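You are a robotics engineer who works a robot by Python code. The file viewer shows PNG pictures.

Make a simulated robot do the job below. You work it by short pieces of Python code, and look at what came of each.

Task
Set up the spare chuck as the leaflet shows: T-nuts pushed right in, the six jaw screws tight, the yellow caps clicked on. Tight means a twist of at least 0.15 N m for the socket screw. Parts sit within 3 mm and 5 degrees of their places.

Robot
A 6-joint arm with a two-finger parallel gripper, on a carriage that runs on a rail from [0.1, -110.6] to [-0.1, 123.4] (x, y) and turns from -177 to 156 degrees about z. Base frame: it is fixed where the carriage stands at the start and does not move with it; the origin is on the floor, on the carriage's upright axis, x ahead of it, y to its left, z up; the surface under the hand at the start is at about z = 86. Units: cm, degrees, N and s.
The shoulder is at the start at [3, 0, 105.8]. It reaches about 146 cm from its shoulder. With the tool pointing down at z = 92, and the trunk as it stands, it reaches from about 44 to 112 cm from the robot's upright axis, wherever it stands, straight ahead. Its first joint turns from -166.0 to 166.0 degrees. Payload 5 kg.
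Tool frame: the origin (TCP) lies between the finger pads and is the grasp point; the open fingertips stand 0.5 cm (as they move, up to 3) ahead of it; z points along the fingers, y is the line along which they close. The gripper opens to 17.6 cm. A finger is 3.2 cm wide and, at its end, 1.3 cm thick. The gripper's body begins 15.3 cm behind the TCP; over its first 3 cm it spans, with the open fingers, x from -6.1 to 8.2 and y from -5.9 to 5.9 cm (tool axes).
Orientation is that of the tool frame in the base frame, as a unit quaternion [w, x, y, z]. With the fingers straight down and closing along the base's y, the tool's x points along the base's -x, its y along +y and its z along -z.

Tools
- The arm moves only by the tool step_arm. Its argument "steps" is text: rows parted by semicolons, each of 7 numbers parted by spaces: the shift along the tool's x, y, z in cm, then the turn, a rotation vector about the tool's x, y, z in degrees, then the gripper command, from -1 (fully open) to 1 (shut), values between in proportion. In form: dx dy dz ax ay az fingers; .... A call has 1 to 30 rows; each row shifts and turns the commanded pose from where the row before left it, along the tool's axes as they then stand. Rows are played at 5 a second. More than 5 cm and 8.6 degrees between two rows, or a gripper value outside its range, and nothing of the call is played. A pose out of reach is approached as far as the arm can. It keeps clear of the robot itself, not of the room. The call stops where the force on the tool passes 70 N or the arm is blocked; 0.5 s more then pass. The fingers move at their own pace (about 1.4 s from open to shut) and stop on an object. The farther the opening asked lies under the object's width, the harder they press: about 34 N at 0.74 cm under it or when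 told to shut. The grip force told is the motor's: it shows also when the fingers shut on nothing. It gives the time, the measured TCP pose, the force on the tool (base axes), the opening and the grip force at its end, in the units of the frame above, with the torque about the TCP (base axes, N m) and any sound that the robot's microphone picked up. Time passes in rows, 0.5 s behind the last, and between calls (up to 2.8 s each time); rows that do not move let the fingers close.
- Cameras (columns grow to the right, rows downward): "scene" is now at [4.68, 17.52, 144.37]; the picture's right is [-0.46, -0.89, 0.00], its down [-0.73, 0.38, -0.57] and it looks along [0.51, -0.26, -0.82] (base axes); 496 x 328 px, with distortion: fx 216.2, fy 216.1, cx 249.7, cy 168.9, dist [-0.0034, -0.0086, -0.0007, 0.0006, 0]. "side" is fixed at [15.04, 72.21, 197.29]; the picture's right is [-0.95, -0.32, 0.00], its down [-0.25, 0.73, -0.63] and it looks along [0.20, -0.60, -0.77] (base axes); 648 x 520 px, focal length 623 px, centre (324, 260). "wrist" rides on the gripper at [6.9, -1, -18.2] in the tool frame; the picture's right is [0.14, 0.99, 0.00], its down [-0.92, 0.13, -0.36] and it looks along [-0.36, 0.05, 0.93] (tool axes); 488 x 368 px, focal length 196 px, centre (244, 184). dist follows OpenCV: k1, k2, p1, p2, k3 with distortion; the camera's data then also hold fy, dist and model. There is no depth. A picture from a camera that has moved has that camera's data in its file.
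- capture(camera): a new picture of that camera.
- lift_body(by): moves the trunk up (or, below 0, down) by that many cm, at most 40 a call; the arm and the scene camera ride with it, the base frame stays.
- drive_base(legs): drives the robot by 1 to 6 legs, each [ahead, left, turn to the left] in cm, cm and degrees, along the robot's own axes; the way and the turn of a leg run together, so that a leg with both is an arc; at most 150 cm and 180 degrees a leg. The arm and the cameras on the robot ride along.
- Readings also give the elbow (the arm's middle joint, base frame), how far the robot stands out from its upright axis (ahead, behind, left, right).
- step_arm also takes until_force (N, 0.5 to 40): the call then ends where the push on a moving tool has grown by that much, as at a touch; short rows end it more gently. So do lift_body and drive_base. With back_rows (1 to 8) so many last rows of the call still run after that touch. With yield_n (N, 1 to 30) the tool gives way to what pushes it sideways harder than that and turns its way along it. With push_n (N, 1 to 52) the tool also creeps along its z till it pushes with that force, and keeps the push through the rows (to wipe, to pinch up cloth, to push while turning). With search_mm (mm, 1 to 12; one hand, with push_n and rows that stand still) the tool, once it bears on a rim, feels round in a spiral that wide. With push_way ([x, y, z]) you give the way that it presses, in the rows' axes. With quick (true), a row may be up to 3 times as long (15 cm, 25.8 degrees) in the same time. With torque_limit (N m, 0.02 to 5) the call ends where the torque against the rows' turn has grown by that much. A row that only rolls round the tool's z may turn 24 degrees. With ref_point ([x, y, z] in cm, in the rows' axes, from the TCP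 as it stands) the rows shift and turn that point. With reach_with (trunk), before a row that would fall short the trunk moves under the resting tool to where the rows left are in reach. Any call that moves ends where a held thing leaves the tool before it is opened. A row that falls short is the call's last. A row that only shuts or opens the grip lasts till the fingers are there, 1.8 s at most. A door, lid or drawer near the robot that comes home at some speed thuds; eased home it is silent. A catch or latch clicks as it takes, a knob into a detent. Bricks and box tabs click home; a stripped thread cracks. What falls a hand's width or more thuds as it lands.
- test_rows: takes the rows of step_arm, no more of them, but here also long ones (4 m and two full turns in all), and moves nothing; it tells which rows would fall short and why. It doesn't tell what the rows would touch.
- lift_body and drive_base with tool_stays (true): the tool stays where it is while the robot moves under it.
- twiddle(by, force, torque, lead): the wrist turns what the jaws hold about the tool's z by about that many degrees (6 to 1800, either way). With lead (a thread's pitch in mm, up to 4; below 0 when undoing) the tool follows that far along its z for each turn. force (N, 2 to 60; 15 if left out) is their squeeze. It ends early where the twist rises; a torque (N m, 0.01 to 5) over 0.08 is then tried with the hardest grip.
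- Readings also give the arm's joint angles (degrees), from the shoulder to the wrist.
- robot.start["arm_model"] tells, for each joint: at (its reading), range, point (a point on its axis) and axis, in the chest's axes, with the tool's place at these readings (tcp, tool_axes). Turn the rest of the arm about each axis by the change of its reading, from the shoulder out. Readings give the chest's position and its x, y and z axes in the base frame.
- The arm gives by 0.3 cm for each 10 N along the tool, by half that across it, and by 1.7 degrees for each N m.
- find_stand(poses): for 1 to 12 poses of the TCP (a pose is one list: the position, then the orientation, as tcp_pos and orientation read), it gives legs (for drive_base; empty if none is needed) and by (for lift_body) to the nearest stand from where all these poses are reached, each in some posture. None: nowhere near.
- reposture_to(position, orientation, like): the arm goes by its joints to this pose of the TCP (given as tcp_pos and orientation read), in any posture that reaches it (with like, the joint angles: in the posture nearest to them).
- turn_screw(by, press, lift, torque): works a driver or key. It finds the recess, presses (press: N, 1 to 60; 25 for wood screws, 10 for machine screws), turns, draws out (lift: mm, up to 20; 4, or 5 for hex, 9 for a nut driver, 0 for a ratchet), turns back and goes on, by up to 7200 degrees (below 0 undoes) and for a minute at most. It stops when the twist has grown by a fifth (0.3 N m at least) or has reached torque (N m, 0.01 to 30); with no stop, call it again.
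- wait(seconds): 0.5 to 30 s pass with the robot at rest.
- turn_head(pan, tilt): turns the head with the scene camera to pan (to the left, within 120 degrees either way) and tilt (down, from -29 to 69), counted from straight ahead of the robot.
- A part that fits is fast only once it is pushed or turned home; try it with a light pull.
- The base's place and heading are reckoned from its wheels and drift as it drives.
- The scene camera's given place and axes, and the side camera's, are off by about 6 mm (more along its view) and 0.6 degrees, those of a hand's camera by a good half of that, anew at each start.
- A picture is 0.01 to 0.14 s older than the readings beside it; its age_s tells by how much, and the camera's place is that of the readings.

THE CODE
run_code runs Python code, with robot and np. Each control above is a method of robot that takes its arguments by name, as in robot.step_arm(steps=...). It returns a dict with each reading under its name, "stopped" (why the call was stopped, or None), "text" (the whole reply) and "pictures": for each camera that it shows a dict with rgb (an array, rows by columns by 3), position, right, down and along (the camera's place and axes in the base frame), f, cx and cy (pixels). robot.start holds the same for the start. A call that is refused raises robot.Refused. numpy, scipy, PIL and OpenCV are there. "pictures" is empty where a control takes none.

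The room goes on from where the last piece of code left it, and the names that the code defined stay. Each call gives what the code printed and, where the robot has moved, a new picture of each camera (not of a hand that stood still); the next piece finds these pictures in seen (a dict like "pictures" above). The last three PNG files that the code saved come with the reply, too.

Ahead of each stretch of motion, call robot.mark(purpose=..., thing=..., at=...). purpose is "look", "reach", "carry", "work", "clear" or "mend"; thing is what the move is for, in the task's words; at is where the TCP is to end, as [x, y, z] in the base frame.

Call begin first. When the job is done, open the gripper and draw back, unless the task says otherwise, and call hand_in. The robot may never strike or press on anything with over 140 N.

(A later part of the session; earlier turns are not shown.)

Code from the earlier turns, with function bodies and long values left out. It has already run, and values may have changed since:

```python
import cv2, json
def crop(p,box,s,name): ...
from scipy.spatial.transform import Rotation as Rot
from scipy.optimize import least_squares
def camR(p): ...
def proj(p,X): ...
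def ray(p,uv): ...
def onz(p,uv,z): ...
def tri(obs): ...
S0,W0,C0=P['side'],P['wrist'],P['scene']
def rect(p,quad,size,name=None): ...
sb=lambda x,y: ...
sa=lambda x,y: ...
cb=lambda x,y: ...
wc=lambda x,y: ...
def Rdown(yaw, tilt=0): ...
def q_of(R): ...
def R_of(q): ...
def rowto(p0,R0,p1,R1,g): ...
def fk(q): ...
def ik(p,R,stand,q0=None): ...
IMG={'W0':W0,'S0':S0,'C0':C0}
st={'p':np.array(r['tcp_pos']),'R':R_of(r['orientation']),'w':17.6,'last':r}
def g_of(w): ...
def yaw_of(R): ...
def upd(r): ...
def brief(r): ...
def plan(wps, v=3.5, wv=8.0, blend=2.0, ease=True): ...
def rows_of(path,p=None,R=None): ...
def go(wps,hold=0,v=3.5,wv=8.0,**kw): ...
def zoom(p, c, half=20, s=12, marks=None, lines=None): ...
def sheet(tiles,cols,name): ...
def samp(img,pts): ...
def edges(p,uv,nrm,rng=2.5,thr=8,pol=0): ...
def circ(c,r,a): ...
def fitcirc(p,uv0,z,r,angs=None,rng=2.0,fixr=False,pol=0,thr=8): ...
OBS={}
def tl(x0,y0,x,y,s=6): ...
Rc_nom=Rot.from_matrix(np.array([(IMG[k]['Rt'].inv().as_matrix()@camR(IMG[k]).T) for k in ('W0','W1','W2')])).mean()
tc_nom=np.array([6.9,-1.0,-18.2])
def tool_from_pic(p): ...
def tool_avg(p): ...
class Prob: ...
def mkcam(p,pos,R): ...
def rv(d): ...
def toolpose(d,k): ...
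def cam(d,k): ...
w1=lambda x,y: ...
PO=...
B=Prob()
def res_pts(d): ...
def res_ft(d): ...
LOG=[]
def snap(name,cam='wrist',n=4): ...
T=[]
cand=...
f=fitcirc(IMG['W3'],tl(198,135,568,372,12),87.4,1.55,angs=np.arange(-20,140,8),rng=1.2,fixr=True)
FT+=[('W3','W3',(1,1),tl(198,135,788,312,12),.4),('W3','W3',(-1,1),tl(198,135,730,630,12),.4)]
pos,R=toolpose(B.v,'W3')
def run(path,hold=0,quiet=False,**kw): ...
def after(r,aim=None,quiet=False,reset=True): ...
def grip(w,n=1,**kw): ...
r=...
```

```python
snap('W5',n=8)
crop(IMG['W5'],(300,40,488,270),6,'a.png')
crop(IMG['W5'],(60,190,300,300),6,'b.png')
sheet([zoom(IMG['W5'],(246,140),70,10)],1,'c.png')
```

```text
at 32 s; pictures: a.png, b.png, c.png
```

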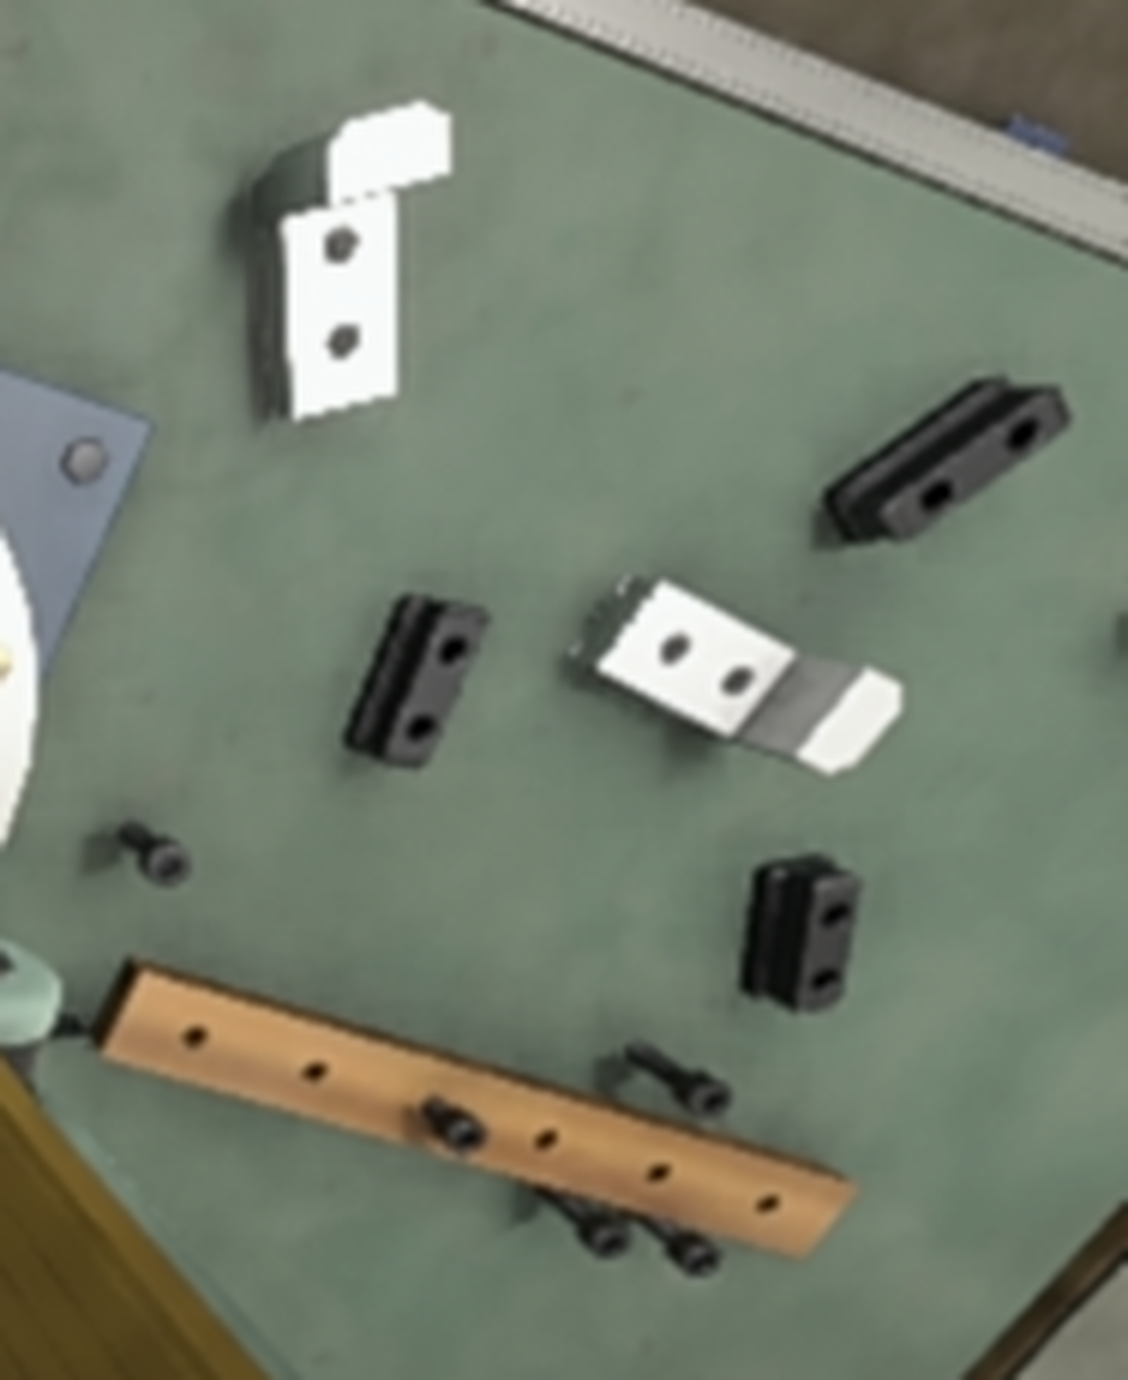

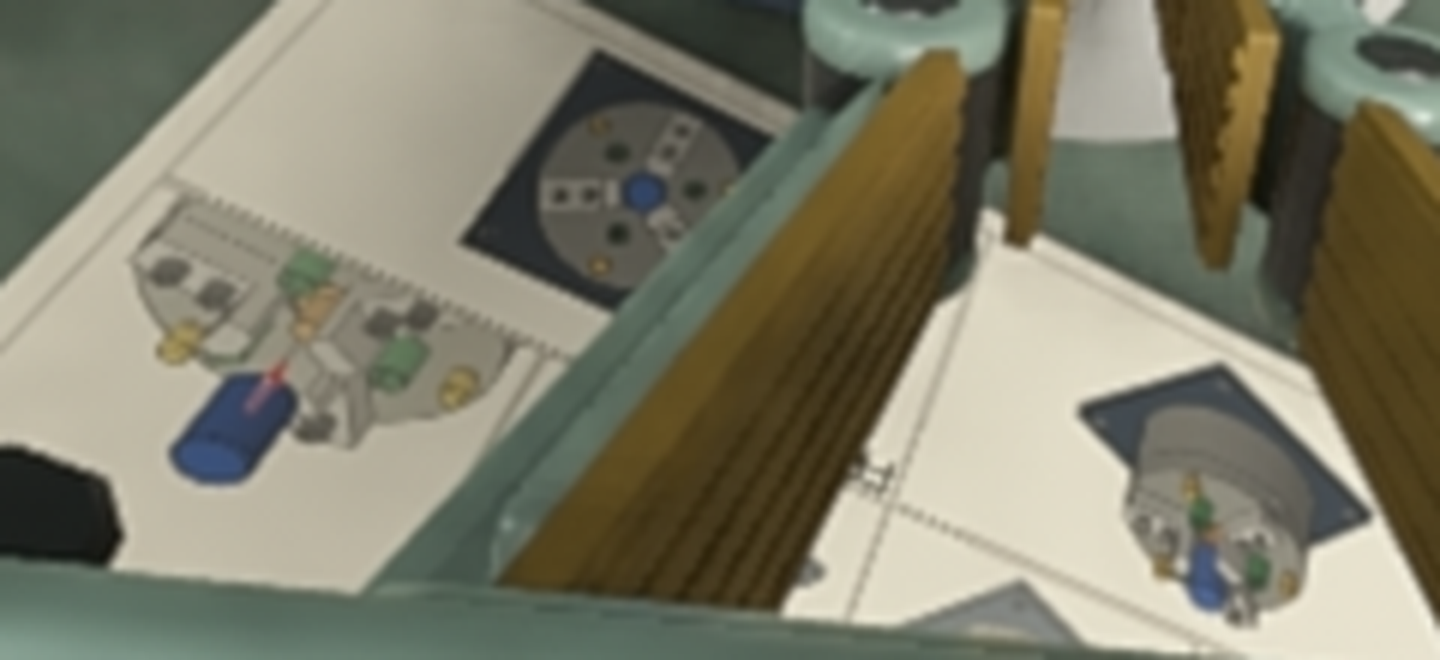

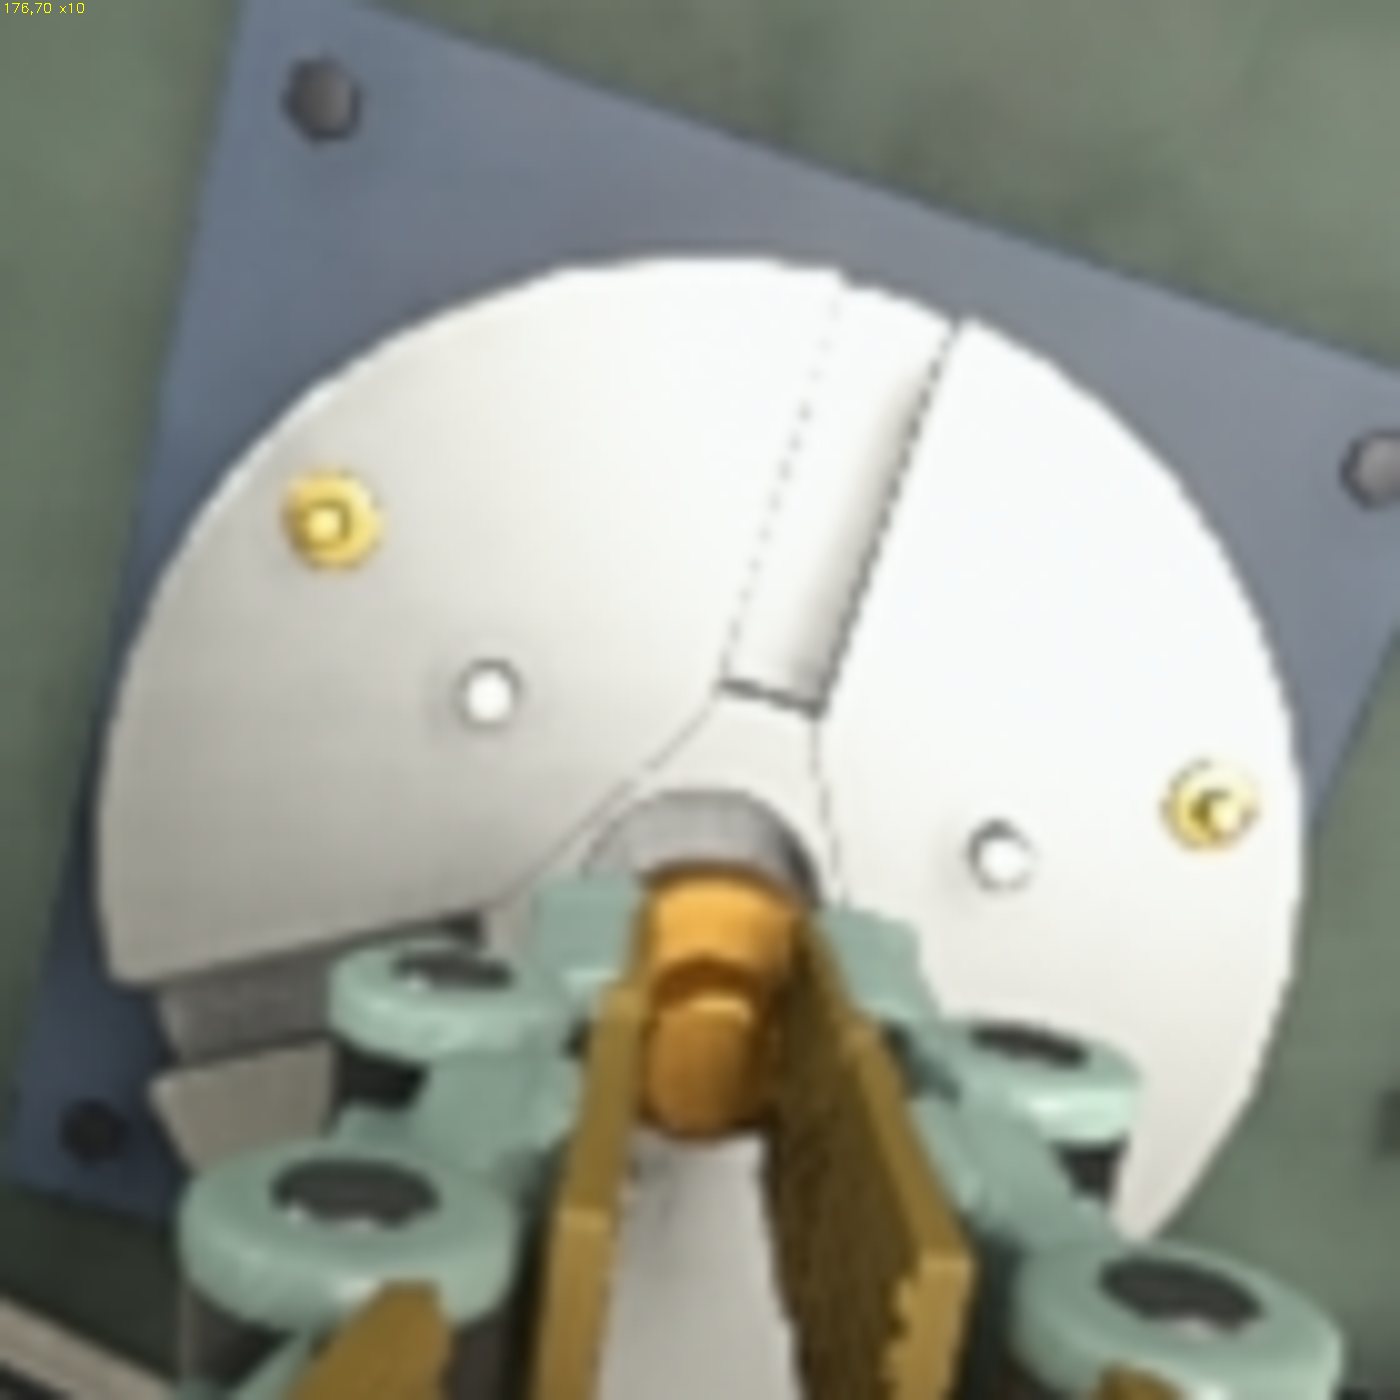

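```python
a5=lambda x,y:np.array((300+x/6,40+y/6)); c5=lambda x,y:np.array(tl(176,70,x,y,10))
for n,uv in dict(j1h1=a5(343,341),j2h1=a5(675,649),t1h1=a5(420,726),t1h2=a5(454,648),t3h1=a5(936,494),t3h2=a5(1022,434),r1=a5(195,1036),r2=a5(315,1071),r4=a5(546,1139),r5=a5(658,1172),r6=a5(767,1203),s2=a5(169,866),s3=a5(465,1134),s4=a5(608,1239),s5=a5(697,1255),s6=a5(710,1098),bolt2=a5(84,460),bolt3=c5(322,99),pinB=c5(488,694),pinC=c5(1003,860),t2h1=a5(824,979),t2h2=a5(835,912)).items(): PO.append(('W5',n,uv,.35))
B.add('eW5',np.zeros(6),np.r_[[.06]*3,[.05]*3])
for k in ('W0','W1','W2','W3'): B.pri['e'+k]=(np.zeros(6),np.r_[[.065]*3,[.05]*3])
for im,n,uv,z,r_,pol in [('W5','bluetop',(127,23),89.4,1.55,0),('W5','g3',(241,15),87.8,.85,-1),('W5','g1',(153.5,163),87.8,.85,0),('W5','stand',(39,170),90.4,1.7,0)]:
    f=fitcirc(IMG[im],uv,z,r_,pol=pol,rng=2,thr=4); print(im,n,f['uv'],f['c'],round(f['r'],2),round(f['rms'],2),f['n']); PO.append((im,n,f['uv'],.3))
PO=[o for o in PO if not (o[1].startswith('t2h') and o[0]=='S1' and False)]
B.solve()
def cw(d,loc):
    c=d['ck']; a=np.radians(c[3]); loc=np.atleast_2d(loc)
    return np.stack([c[0]+loc[:,0]*np.cos(a)-loc[:,1]*np.sin(a),c[1]+loc[:,0]*np.sin(a)+loc[:,1]*np.cos(a),c[2]+loc[:,2]],1)
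def pol2(ang,r,t=0,z=0):
    a=np.radians(ang); r=np.asarray(r,float)+0*a+0*np.asarray(t); return np.stack([r*np.cos(a)-t*np.sin(a),r*np.sin(a)+t*np.cos(a),z+0*r],-1)
SLOT=(180.,60.,-60.)
RA=np.array([a for a in np.arange(0,360,3.) if min(abs((a-s+180)%360-180) for s in SLOT)>7.5])
SR=np.arange(3.3,7.8,.3)
def ckcurves(d):
    Rr,hs,rin,rb=d['ckd']; P_=[];N_=[];K=[]
    P_.append(pol2(RA,Rr));N_.append(pol2(RA,1.));K+=['rim']*len(RA)
    for s in SLOT:
        for sg in (-1,1):
            P_.append(pol2(s,SR,sg*hs));N_.append(pol2(s,0*SR,-sg*1.));K+=['slot%d'%s]*len(SR)
        t=np.array([-.35,0,.35]);P_.append(pol2(s,rin,t));N_.append(pol2(s,1+0*t));K+=['end%d'%s]*3
    ba=np.arange(0,360,12.);P_.append(pol2(ba,rb));N_.append(-pol2(ba,1.));K+=['bore']*len(ba)
    return np.concatenate(P_),np.concatenate(N_),np.array(K)
def ckmeasure(d,q,rng=1.5,thr=12,skip=()):
    L,N,K=ckcurves(d); uv=proj(q,cw(d,L)); tg=proj(q,cw(d,L+.05*np.cross(N,[0,0,1])))-uv; out=proj(q,cw(d,L+.05*N))-uv
    n=np.stack([tg[:,1],-tg[:,0]],1); n/=np.linalg.norm(n,axis=1)[:,None]; n*=np.sign((n*out).sum(1))[:,None]
    m,g=edges(q,uv,n,rng,thr,0); img=q['f32']
    ci=samp(img,m-2.2*n); co=samp(img,m+2.2*n)
    sat=lambda c:(c.max(1)-c.min(1))/(c.max(1)+1)
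    mint=lambda c:(c[:,1]-c[:,0]>22)&(c[:,2]-c[:,0]>8)&(c[:,1]>c[:,2])
    brown=lambda c:(c[:,0]-c[:,2]>30)
    g&=(sat(ci)<.14)&~mint(co)&~brown(co)&(ci.mean(1)>co.mean(1)+8)&(ci.mean(1)>70)
    for s in skip: g&=np.array([not k.startswith(s) for k in K])
    return np.where(g)[0],m[g],n[g]
B.add('ck',[48.08,-9.53,93.25,0],[1,1,1,2]); B.add('ckd',[8.25,.7,2.9,1.65],.3)
CE={}
def res_ck(d):
    X=cw(d,ckcurves(d)[0]); return np.concatenate([((proj(cam(d,k),X[i])-m)*n).sum(1)/.35 for k,(i,m,n) in CE.items()])
def res_pins(d):
    rp,hp=d['pind']; X=cw(d,pol2(np.array([0,-120,120.]),rp,0,hp)); return (X-np.array([d['pinA'],d['pinB'],d['pinC']])).ravel()/.01
B.add('pind',[4.1,.8],.3)
B.res=[res_pts,res_ft,res_ck,res_pins]
for it,rng in enumerate((2.5,1.5,1.2)):
    d=dict(B.v)
    for k in ('W1','W5','S1'): CE[k]=ckmeasure(d,cam(d,k),rng)
    B.solve(nfev=15)
for n in ('he','side','eW1','eW2','eW3','eW5','ck','ckd','pind','bore','nipA','nipB','nipC','t1h1','t1h2','t2h1','t2h2','t3h1','t3h2','j1h1','j2h1','s2','s3','r1','r6','ztW2','ztW3'): print(n,B.v[n],B.sd[n])
def ckshow(d,q,ce=None,half=70,s=7):
    L,N,K=ckcurves(d); uv=proj(q,cw(d,L)); c=proj(q,d['ck'][:3])[0]
    a=zoom(q,c,half,s,None if ce is None else ce[1]); x0,y0=int(round(c[0]-half)),int(round(c[1]-half))
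    for u in uv: cv2.circle(a,(int((u[0]-x0)*s),int((u[1]-y0)*s)),1,(0,0,255),-1)
    return a
d=dict(B.v); sheet([ckshow(d,cam(d,k),CE[k],h,s) for k,h,s in (('W1',54,7),('W5',63,6),('S1',47,8))],2,'a.png')
```

```text
W5 bluetop [127.377  23.851] [ 36.628 -28.74   89.4  ] 1.57 0.3 33
W5 g3 [242.074  15.898] [ 30.917 -15.385  87.8  ] 0.87 0.15 36
W5 g1 [154.233 163.752] [ 54.497 -23.396  87.8  ] 0.85 0.21 32
W5 stand [ 39.307 171.207] [ 60.19  -39.454  90.4  ] 1.83 0.26 35
he [-0.152 -0.358  0.127 -0.249 -0.001  0.194] [0.037 0.036 0.063 0.079 0.088 0.082]
side [ 0.03   0.205  1.363 -0.182  0.056  0.17 ] [0.258 0.263 0.297 0.104 0.102 0.097]
eW1 [ 0.066  0.024  0.011  0.012 -0.002  0.   ] [0.047 0.044 0.047 0.046 0.047 0.039]
eW2 [-0.052  0.001 -0.065 -0.027  0.007  0.032] [0.046 0.045 0.051 0.049 0.047 0.043]
eW3 [-0.021 -0.009 -0.034  0.004  0.001 -0.025] [0.046 0.048 0.05  0.047 0.048 0.045]
eW5 [ 0.009 -0.013  0.051  0.015 -0.027  0.007] [0.049 0.052 0.047 0.045 0.05  0.041]
ck [48.11  -9.547 93.215  0.007] [0.053 0.058 0.089 0.102]
ckd [8.256 0.709 3.001 1.673] [0.017 0.005 0.016 0.01 ]
pind [4.102 0.781] [0.023 0.042]
bore [48.131 -9.543 93.232] [0.069 0.081 0.121]
nipA [55.136 -9.554 93.708] [0.085 0.091 0.134]
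nipB [ 44.658 -15.65   93.702] [0.076 0.085 0.13 ]
nipC [44.645 -3.528 93.733] [0.081 0.095 0.121]
t1h1 [43.202 10.68  87.733] [0.089 0.111 0.127]
t1h2 [41.012 10.396 87.718] [0.088 0.111 0.126]
t2h1 [46.395 26.402 87.702] [0.108 0.14  0.131]
t2h2 [44.434 25.286 87.698] [0.108 0.14  0.131]
t3h1 [33.687 20.18  87.71 ] [0.104 0.13  0.126]
t3h2 [31.825 21.285 87.728] [0.107 0.133 0.125]
j1h1 [35.05   3.866 87.362] [0.085 0.1   0.126]
j2h1 [39.166 16.423 87.384] [0.097 0.122 0.129]
s2 [48.776  5.13  88.949] [0.079 0.1   0.126]
s3 [54.043 17.803 88.956] [0.099 0.123 0.127]
r1 [54.103  9.467 87.287] [0.087 0.107 0.127]
r6 [54.065 30.419 87.317] [0.117 0.147 0.136]
ztW2 [2.906] [0.09]
ztW3 [2.966] [0.078]
at 32 s; pictures: a.png
```

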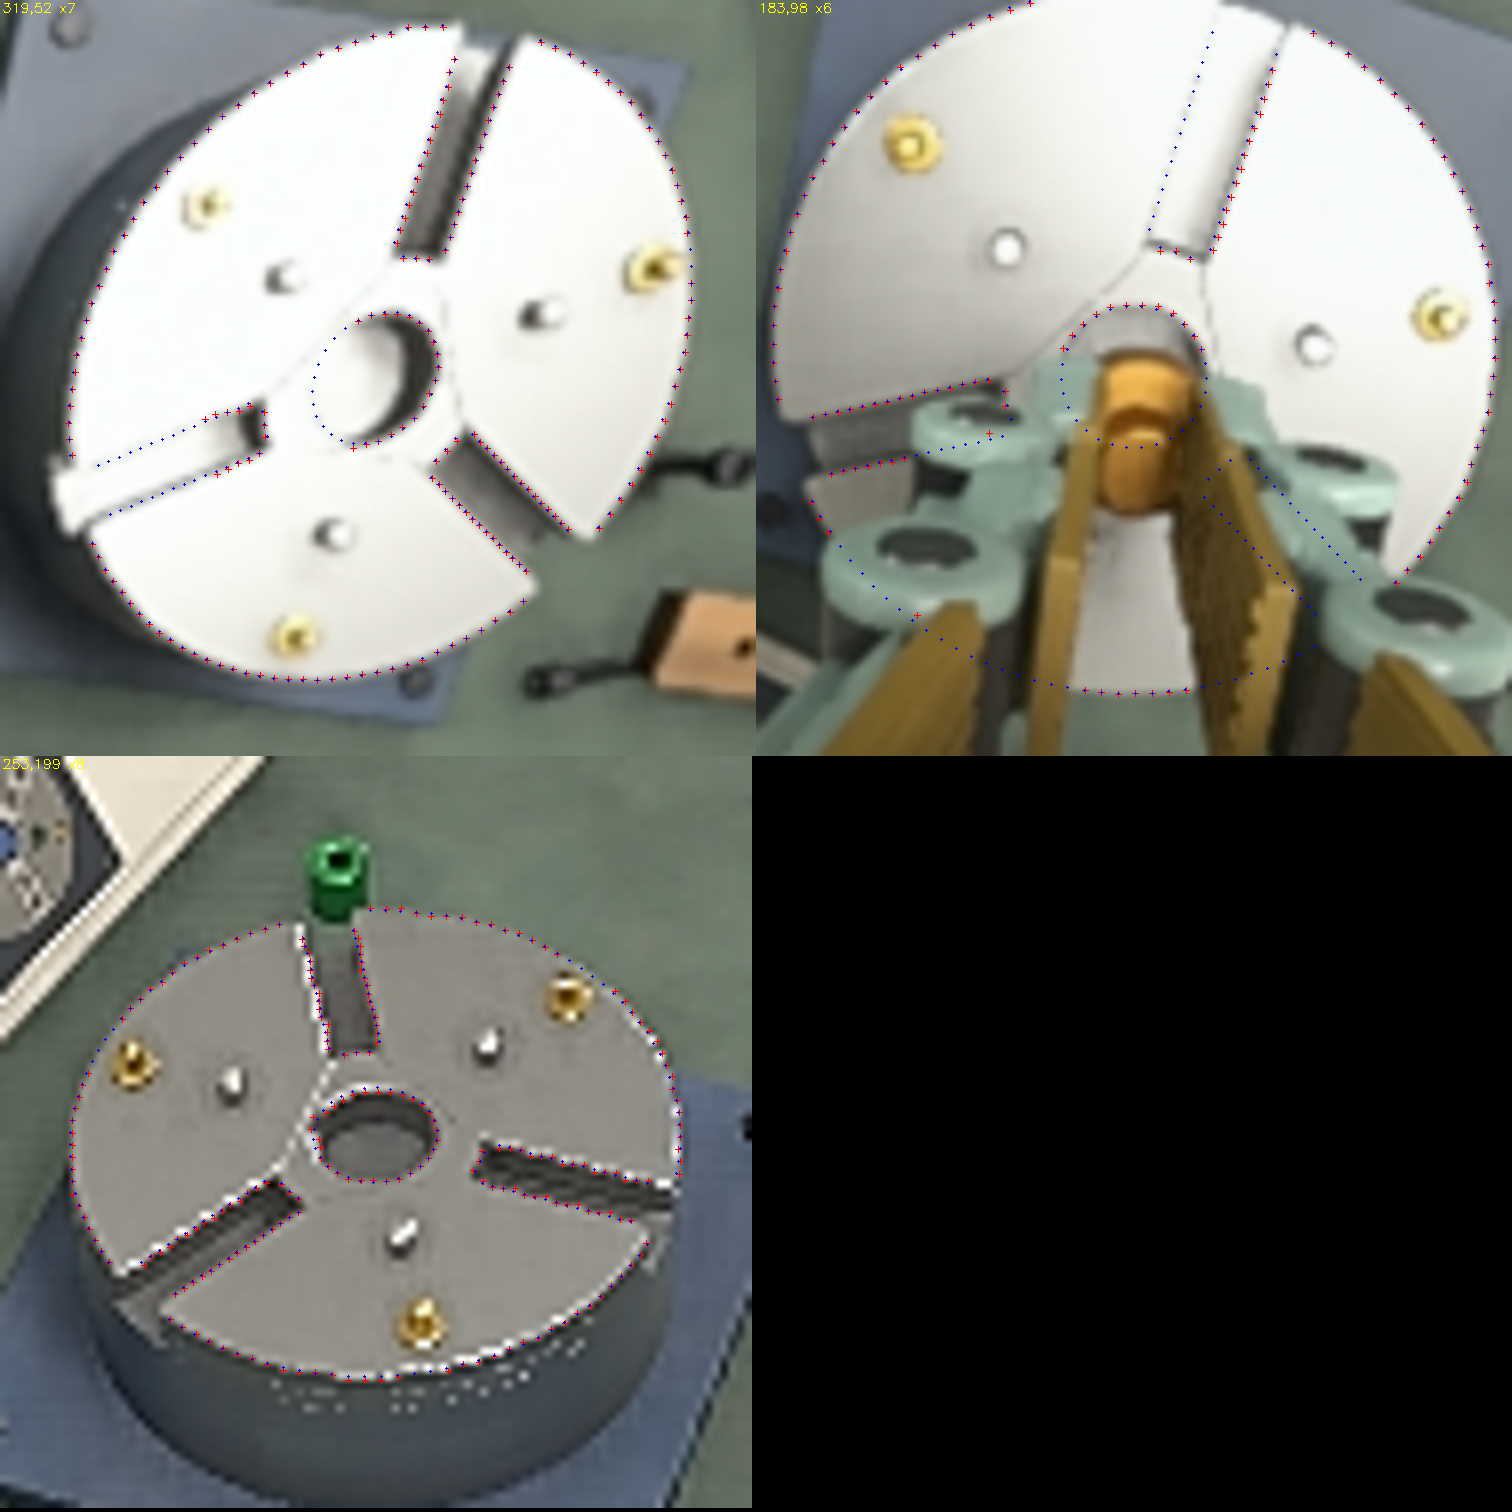

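```python
CAL={k:B.v[k].copy() for k in ('he','side','ck','ckd')}
def wcam(p,pos,R):
    he=CAL['he']; return mkcam(p,pos+R.apply(tc_nom+he[:3]),R*rv(he[3:])*Rc_nom)
def tcam(p): return wcam(p,np.zeros(3),Rot.identity())
def scam(p): return mkcam(p,*(lambda R:(S0['position']+R.apply(CAL['side'][:3]),R*rv(CAL['side'][3:])))(Rot.from_matrix(camR(S0).T)))
def loc(k,skip=(),verbose=True,rngs=(2.5,1.5,1.2),mask=None):
    # true tool pose from the chuck's edges, readings as a prior
    p=IMG[k]; p.setdefault('f32',p['rgb'].astype(np.float32)); a,Ra=tool_avg(p); e=np.zeros(6); X=cw(CAL,ckcurves(CAL)[0])
    for rng in rngs:
        i,m,n=ckmeasure(CAL,wcam(p,a+e[:3],rv(e[3:])*Ra),rng,skip=skip)
        if mask is not None: g=mask(X[i],m); i,m,n=i[g],m[g],n[g]
        f=lambda e:np.r_[((proj(wcam(p,a+e[:3],rv(e[3:])*Ra),X[i])-m)*n).sum(1)/.3,e[:3]/.08,e[3:]/.05]
        s=least_squares(f,e,loss='cauchy',f_scale=1.5); e=s.x
    p['T']=(a+e[:3],rv(e[3:])*Ra); p['ce']=(i,m,n); p['q']=wcam(p,*p['T'])
    if verbose: print(k,'pose',p['T'][0],'e',e,'n',len(i),'med',np.round(np.median(np.abs(s.fun[:-6]))*.3,2),'vs cmd',p['T'][0]-p['cmd'][0],(p['T'][1]*p['cmd'][1].inv()).as_rotvec(degrees=True))
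    return p['T']
pos,R=loc('W5'); st['p']=pos.copy()
r=go([((48.11,-9.55,98.6),Rdown(10),None)],v=1.2)
snap('W6'); pos,R=loc('W6')
q=tcam(IMG['W6']); A=np.arange(0,361,10.)
L=[proj(q,circ([0,0,1.8],.75,A)),proj(q,circ([0,0,3.5],1.6,A)),proj(q,circ([0,0,4.95],1.6,A))]
sheet([zoom(IMG['W6'],(246,165),25,14,None,L),zoom(IMG['W6'],(246,165),25,14),ckshow(CAL,IMG['W6']['q'],IMG['W6']['ce'],70,5),zoom(IMG['W5'],(246,165),25,14,None,L)],2,'a.png')
```

```text
W5 pose [ 48.052  -9.493 101.534] e [-0.001 -0.012  0.04   0.019 -0.007  0.158] n 135 med 0.14 vs cmd [-0.048  0.007  0.034] [-0.207  0.058  0.02 ]
t 33.2 p [48.05, -9.62, 98.61] yaw 9.87 z [-0.002, -0.004, -1.0] F [-0.5, -0.2, -1.9] M [-0.02, 0.03, 0.0] w 1.56 gf 34.0 stop None
   | joints allow a turn about the tool's z of: [130.0, -210.0]
   aim [48.11 -9.55 98.6 ] err [-0.06 -0.07  0.01] [-0.04 -0.04  0.08] [-0.24  0.09 -0.13] [-0.08  0.08 -0.14]
W6 pose [48.115 -9.588 98.647] e [ 0.054  0.018  0.003  0.012 -0.008  0.09 ] n 122 med 0.13 vs cmd [ 0.005 -0.038  0.047] [-0.149  0.079 -0.046]
at 33 s; pictures: scene, wrist, side, a.png
```

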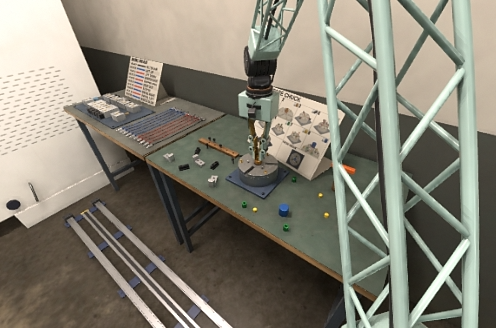

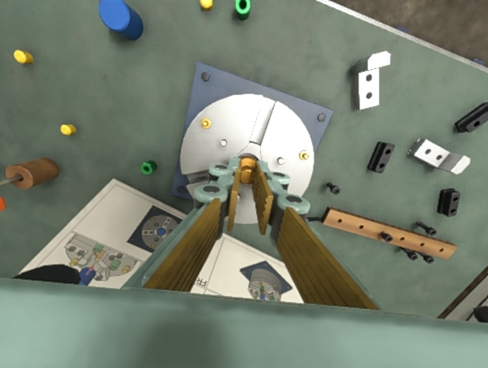

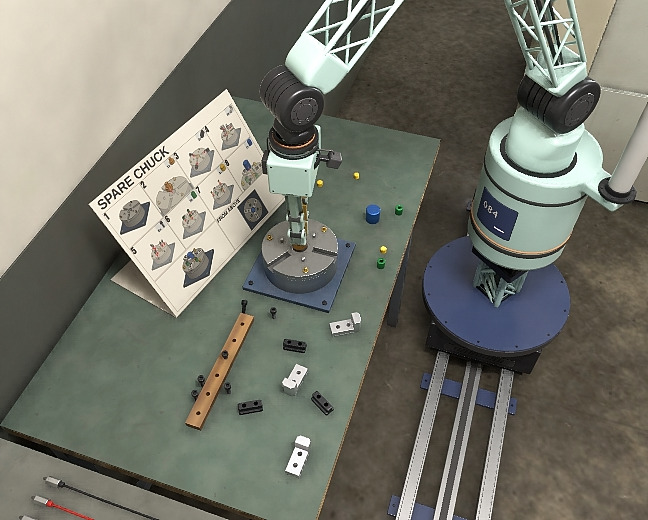

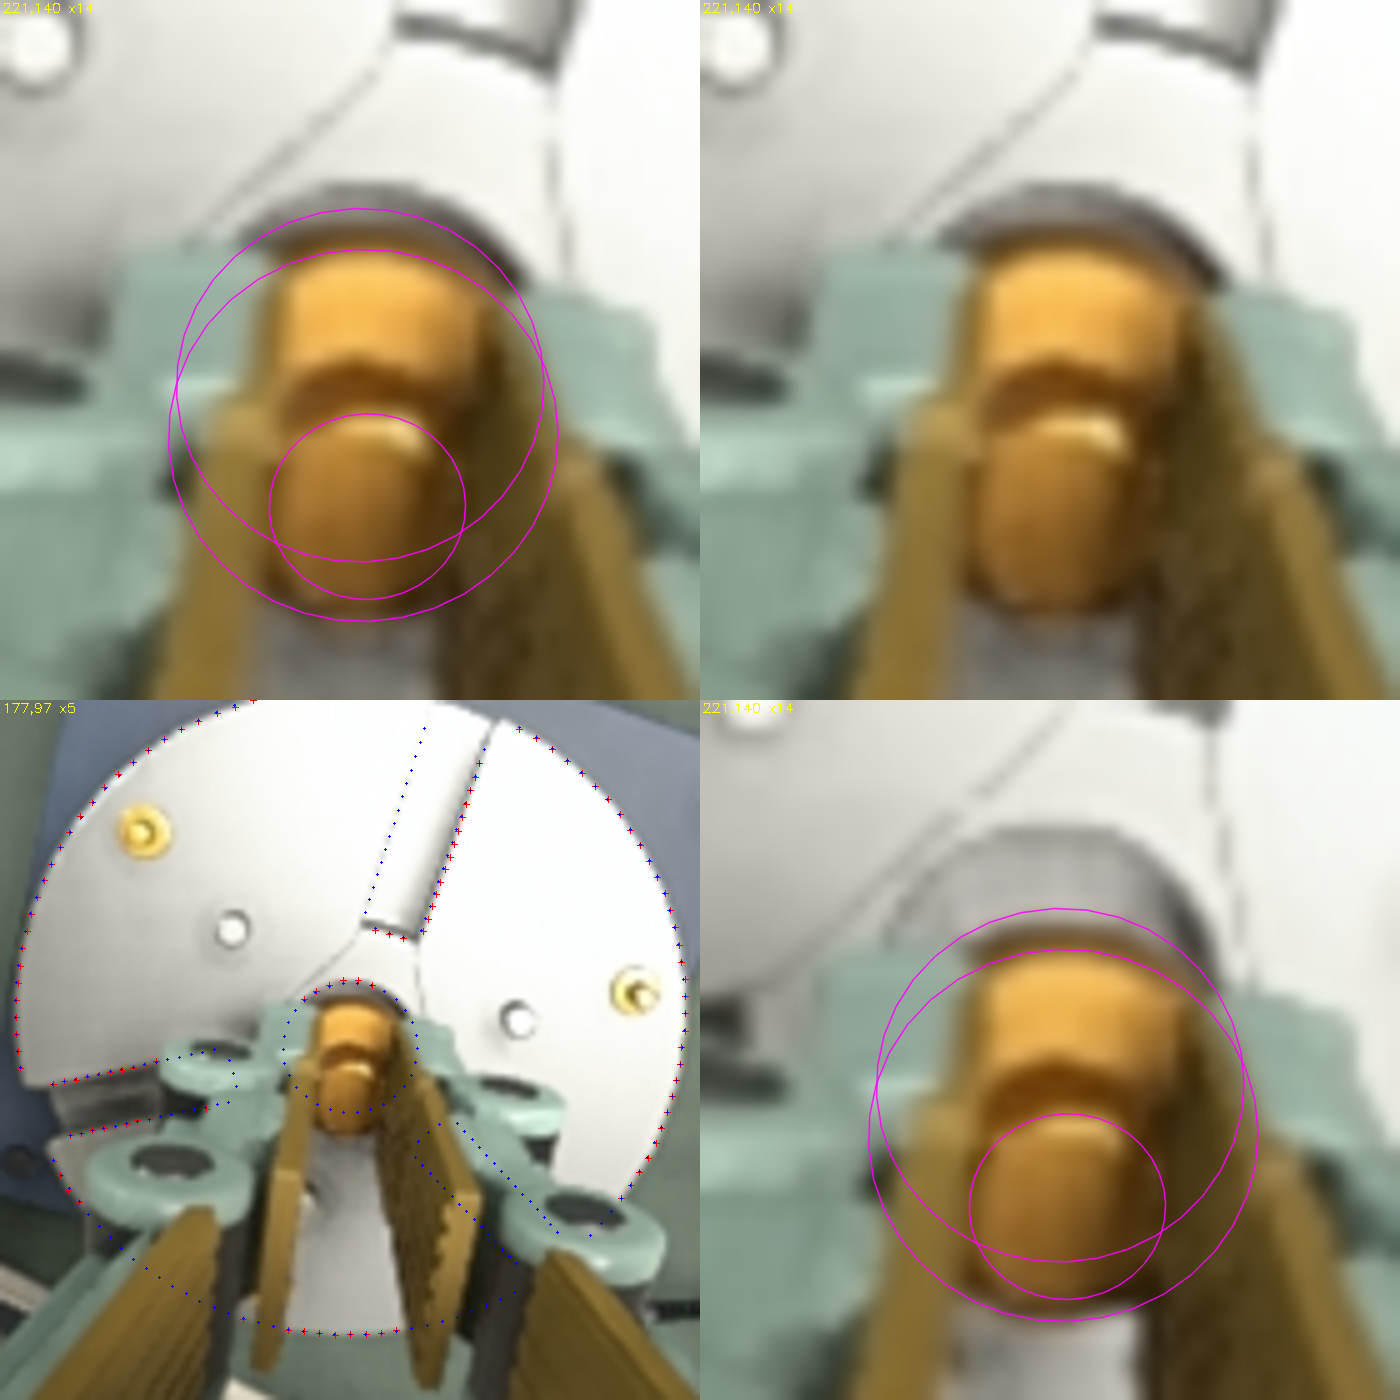

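```python
st['p']=pos.copy()
r=go([((48.11,-9.55,96.4),None,None)],v=.3,until_force=8,hold=1)
snap('W7'); pos,R=loc('W7')
sheet([zoom(IMG['W7'],(246,165),25,14),zoom(snap('S7','side'),(300,240),25,14)],2,'a.png')
```

```text
t 35.6 p [47.99, -9.64, 96.77] yaw 9.87 z [-0.002, -0.004, -1.0] F [-0.9, 0.9, 0.4] M [0.02, 0.03, 0.02] w 1.56 gf 33.2 stop stopped in row 10: the force on the tool changed by as much as was asked; the commanded pose now lies on the row's line, as far along as the tool got
   | joints allow a turn about the tool's z of: [130.0, -210.0]
   | stopped in row 10: the force on the tool changed by as much as was asked; the commanded pose now lies on the row's line, as far along as the tool got
   aim [48.11 -9.55 96.4 ] err [-0.12 -0.09  0.37] [-0.01 -0.03  0.3 ] [-0.24  0.09 -0.13] [-0.15  0.14 -0.03]
W7 pose [48.07  -9.548 96.701] e [ 0.027  0.062 -0.033  0.024 -0.01   0.051] n 118 med 0.13 vs cmd [ 0.027  0.062 -0.033] [ 0.024 -0.01   0.051]
at 36 s; pictures: scene, wrist, side, a.png
```

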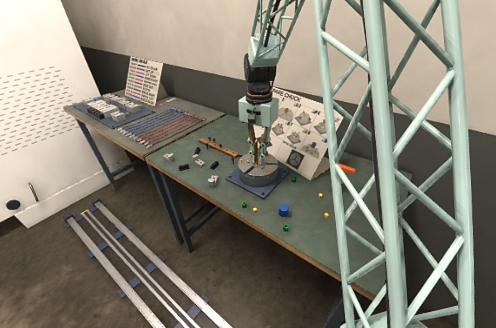

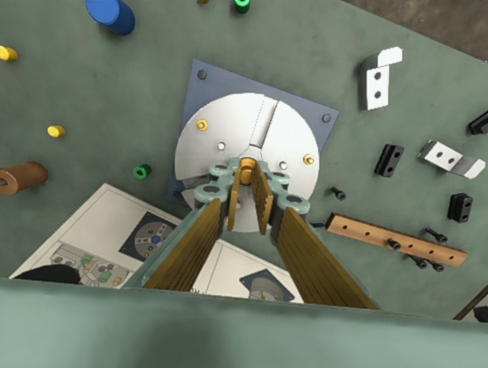

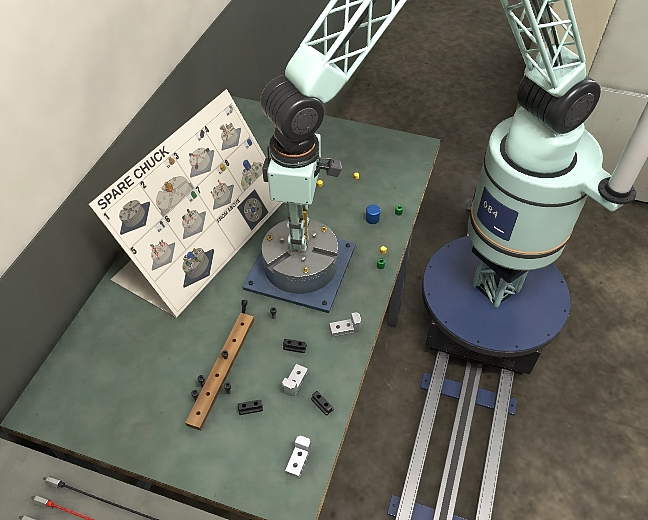

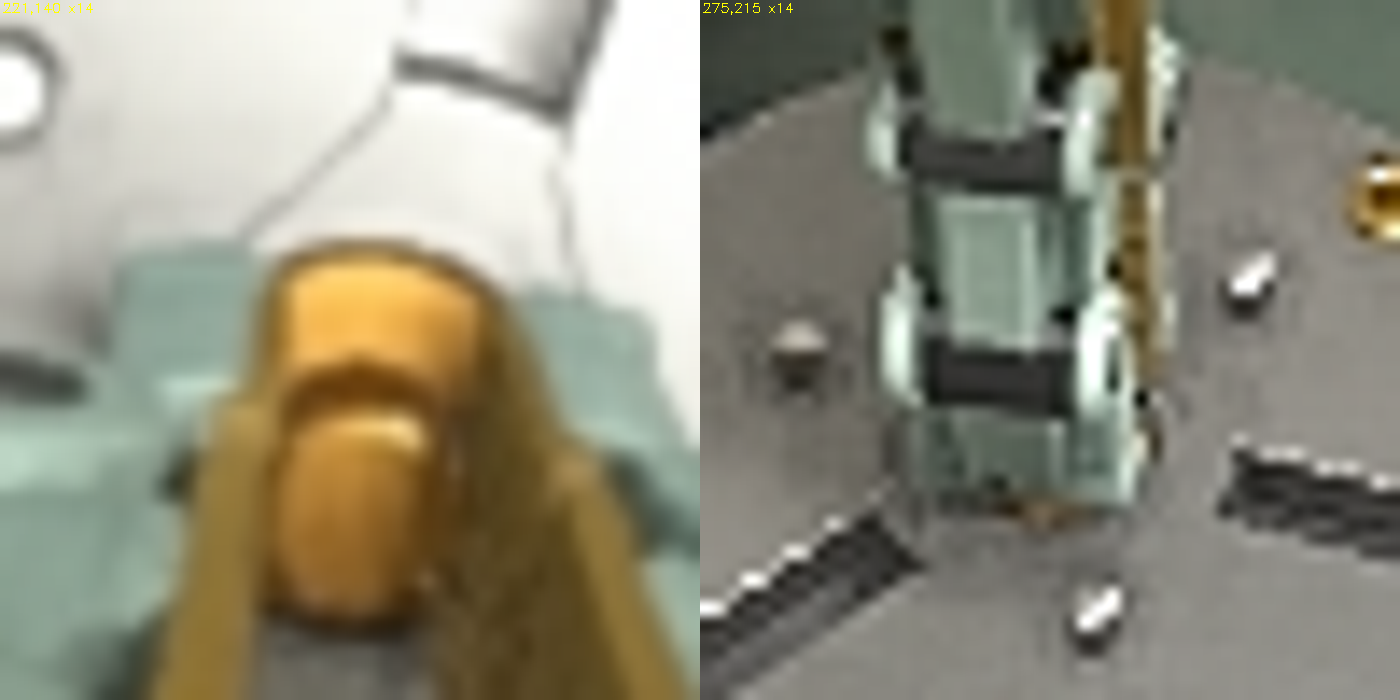

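```python
robot.mark(purpose='work',thing='centre bush',at=[48.1,-9.55,96.7])
st['p']=np.array([48.11,-9.55,pos[2]]); st['R']=Rdown(10)
r=go([((48.11,-9.55,96.2),None,None)],v=.25,hold=3)
snap('W8'); pos,R=loc('W8')
```

```text
t 37.0 p [48.01, -9.63, 96.76] yaw 9.87 z [-0.002, -0.0, -1.0] F [-3.1, 1.3, 10.5] M [0.03, 0.02, -0.03] w 1.56 gf 33.2 stop None
   | mean force: [-2.27, 2.32, 10.09]
   | joints allow a turn about the tool's z of: [130.0, -210.0]
   aim [48.11 -9.55 96.2 ] err [-0.1  -0.08  0.56] [ 0.01 -0.01  0.49] [-0.01  0.11 -0.13] [-0.06  0.16 -0.02]
W8 pose [48.09  -9.539 96.695] e [ 0.024  0.055 -0.03   0.021 -0.016  0.128] n 122 med 0.13 vs cmd [-0.02   0.011  0.495] [-0.016  0.12   0.053]
at 37 s; pictures: scene, wrist, side
```

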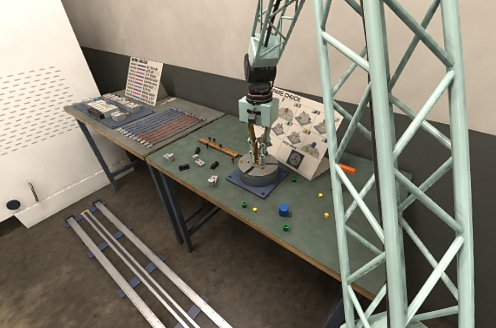

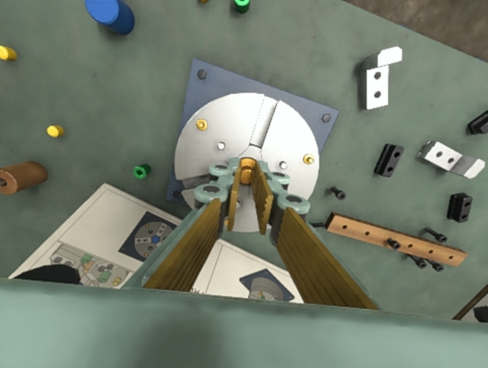

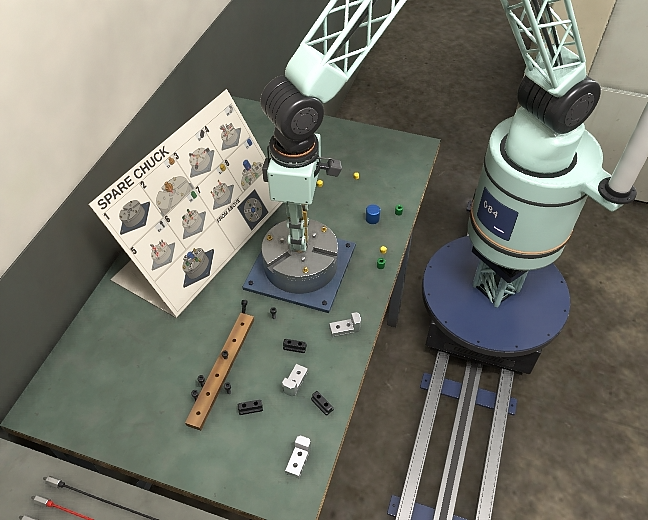

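```python
def boxlines(c,ang,L0,L1,hw,z0,z1):
    a=np.radians(ang);u=np.array([np.cos(a),np.sin(a),0]);v=np.array([-np.sin(a),np.cos(a),0]);c=np.array([c[0],c[1],0.])
    K=[c+u*l+v*w for l,w in ((L0,-hw),(L1,-hw),(L1,hw),(L0,hw),(L0,-hw))]
    out=[np.array(K)+[0,0,z0],np.array(K)+[0,0,z1]]+[np.array([k+[0,0,z0],k+[0,0,z1]]) for k in K[:4]]
    return out
TN={}
for t in ('t1','t2','t3'):
    a,b=B.v[t+'h1'],B.v[t+'h2']; TN[t]=((a+b)/2,np.degrees(np.arctan2(*(b-a)[[1,0]]))); print(t,TN[t],np.linalg.norm(a-b))
SQ=scam(IMG['S1']); SQ['f32']=SQ['rgb'].astype(np.float32)
def gam(q,g=.55): 
    q=dict(q); q['rgb']=(255*(q['rgb']/255.)**g).astype(np.uint8); return q
T=[]
for t in ('t1','t2','t3'):
    c,an=TN[t]
    for q,h,s in ((IMG['W8']['q'],22,11),(IMG['W5']['q'],22,11),(SQ,16,15)):
        L=boxlines(c,an,-2.3,2.3,.65,87.72,87.72)+boxlines(c,an,-2.3,2.3,1.0,85.95,86.6)
        T.append(zoom(gam(q),proj(q,c-[0,0,.8])[0],h,s))
sheet(T,3,'a.png')
T=[]
for s_ in (60,180,-60):
    for q,h,s in ((SQ,16,15),(cam(dict(B.v),'W1'),16,15),(IMG['W8']['q'],16,15)):
        L=[proj(q,cw(CAL,pol2(s_,np.array([8.2,8.2,8.2,8.2]),np.array([-.71,-.71,.71,.71]),0)+np.array([[0,0,0],[0,0,-1.5],[0,0,-1.5],[0,0,0]])))]
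        T.append(zoom(q,proj(q,cw(CAL,pol2(s_,8.,0,-.7)))[0],h,s,None,L))
sheet(T,3,'b.png')
```

```text
t1 (array([42.107, 10.538, 87.726]), np.float64(-172.6074982211128)) 2.208419475529567
t2 (array([45.414, 25.844, 87.7  ]), np.float64(-150.34636419159267)) 2.2562619706195655
t3 (array([32.756, 20.732, 87.719]), np.float64(149.31827126841011)) 2.1644183434995585
at 37 s; pictures: a.png, b.png
```

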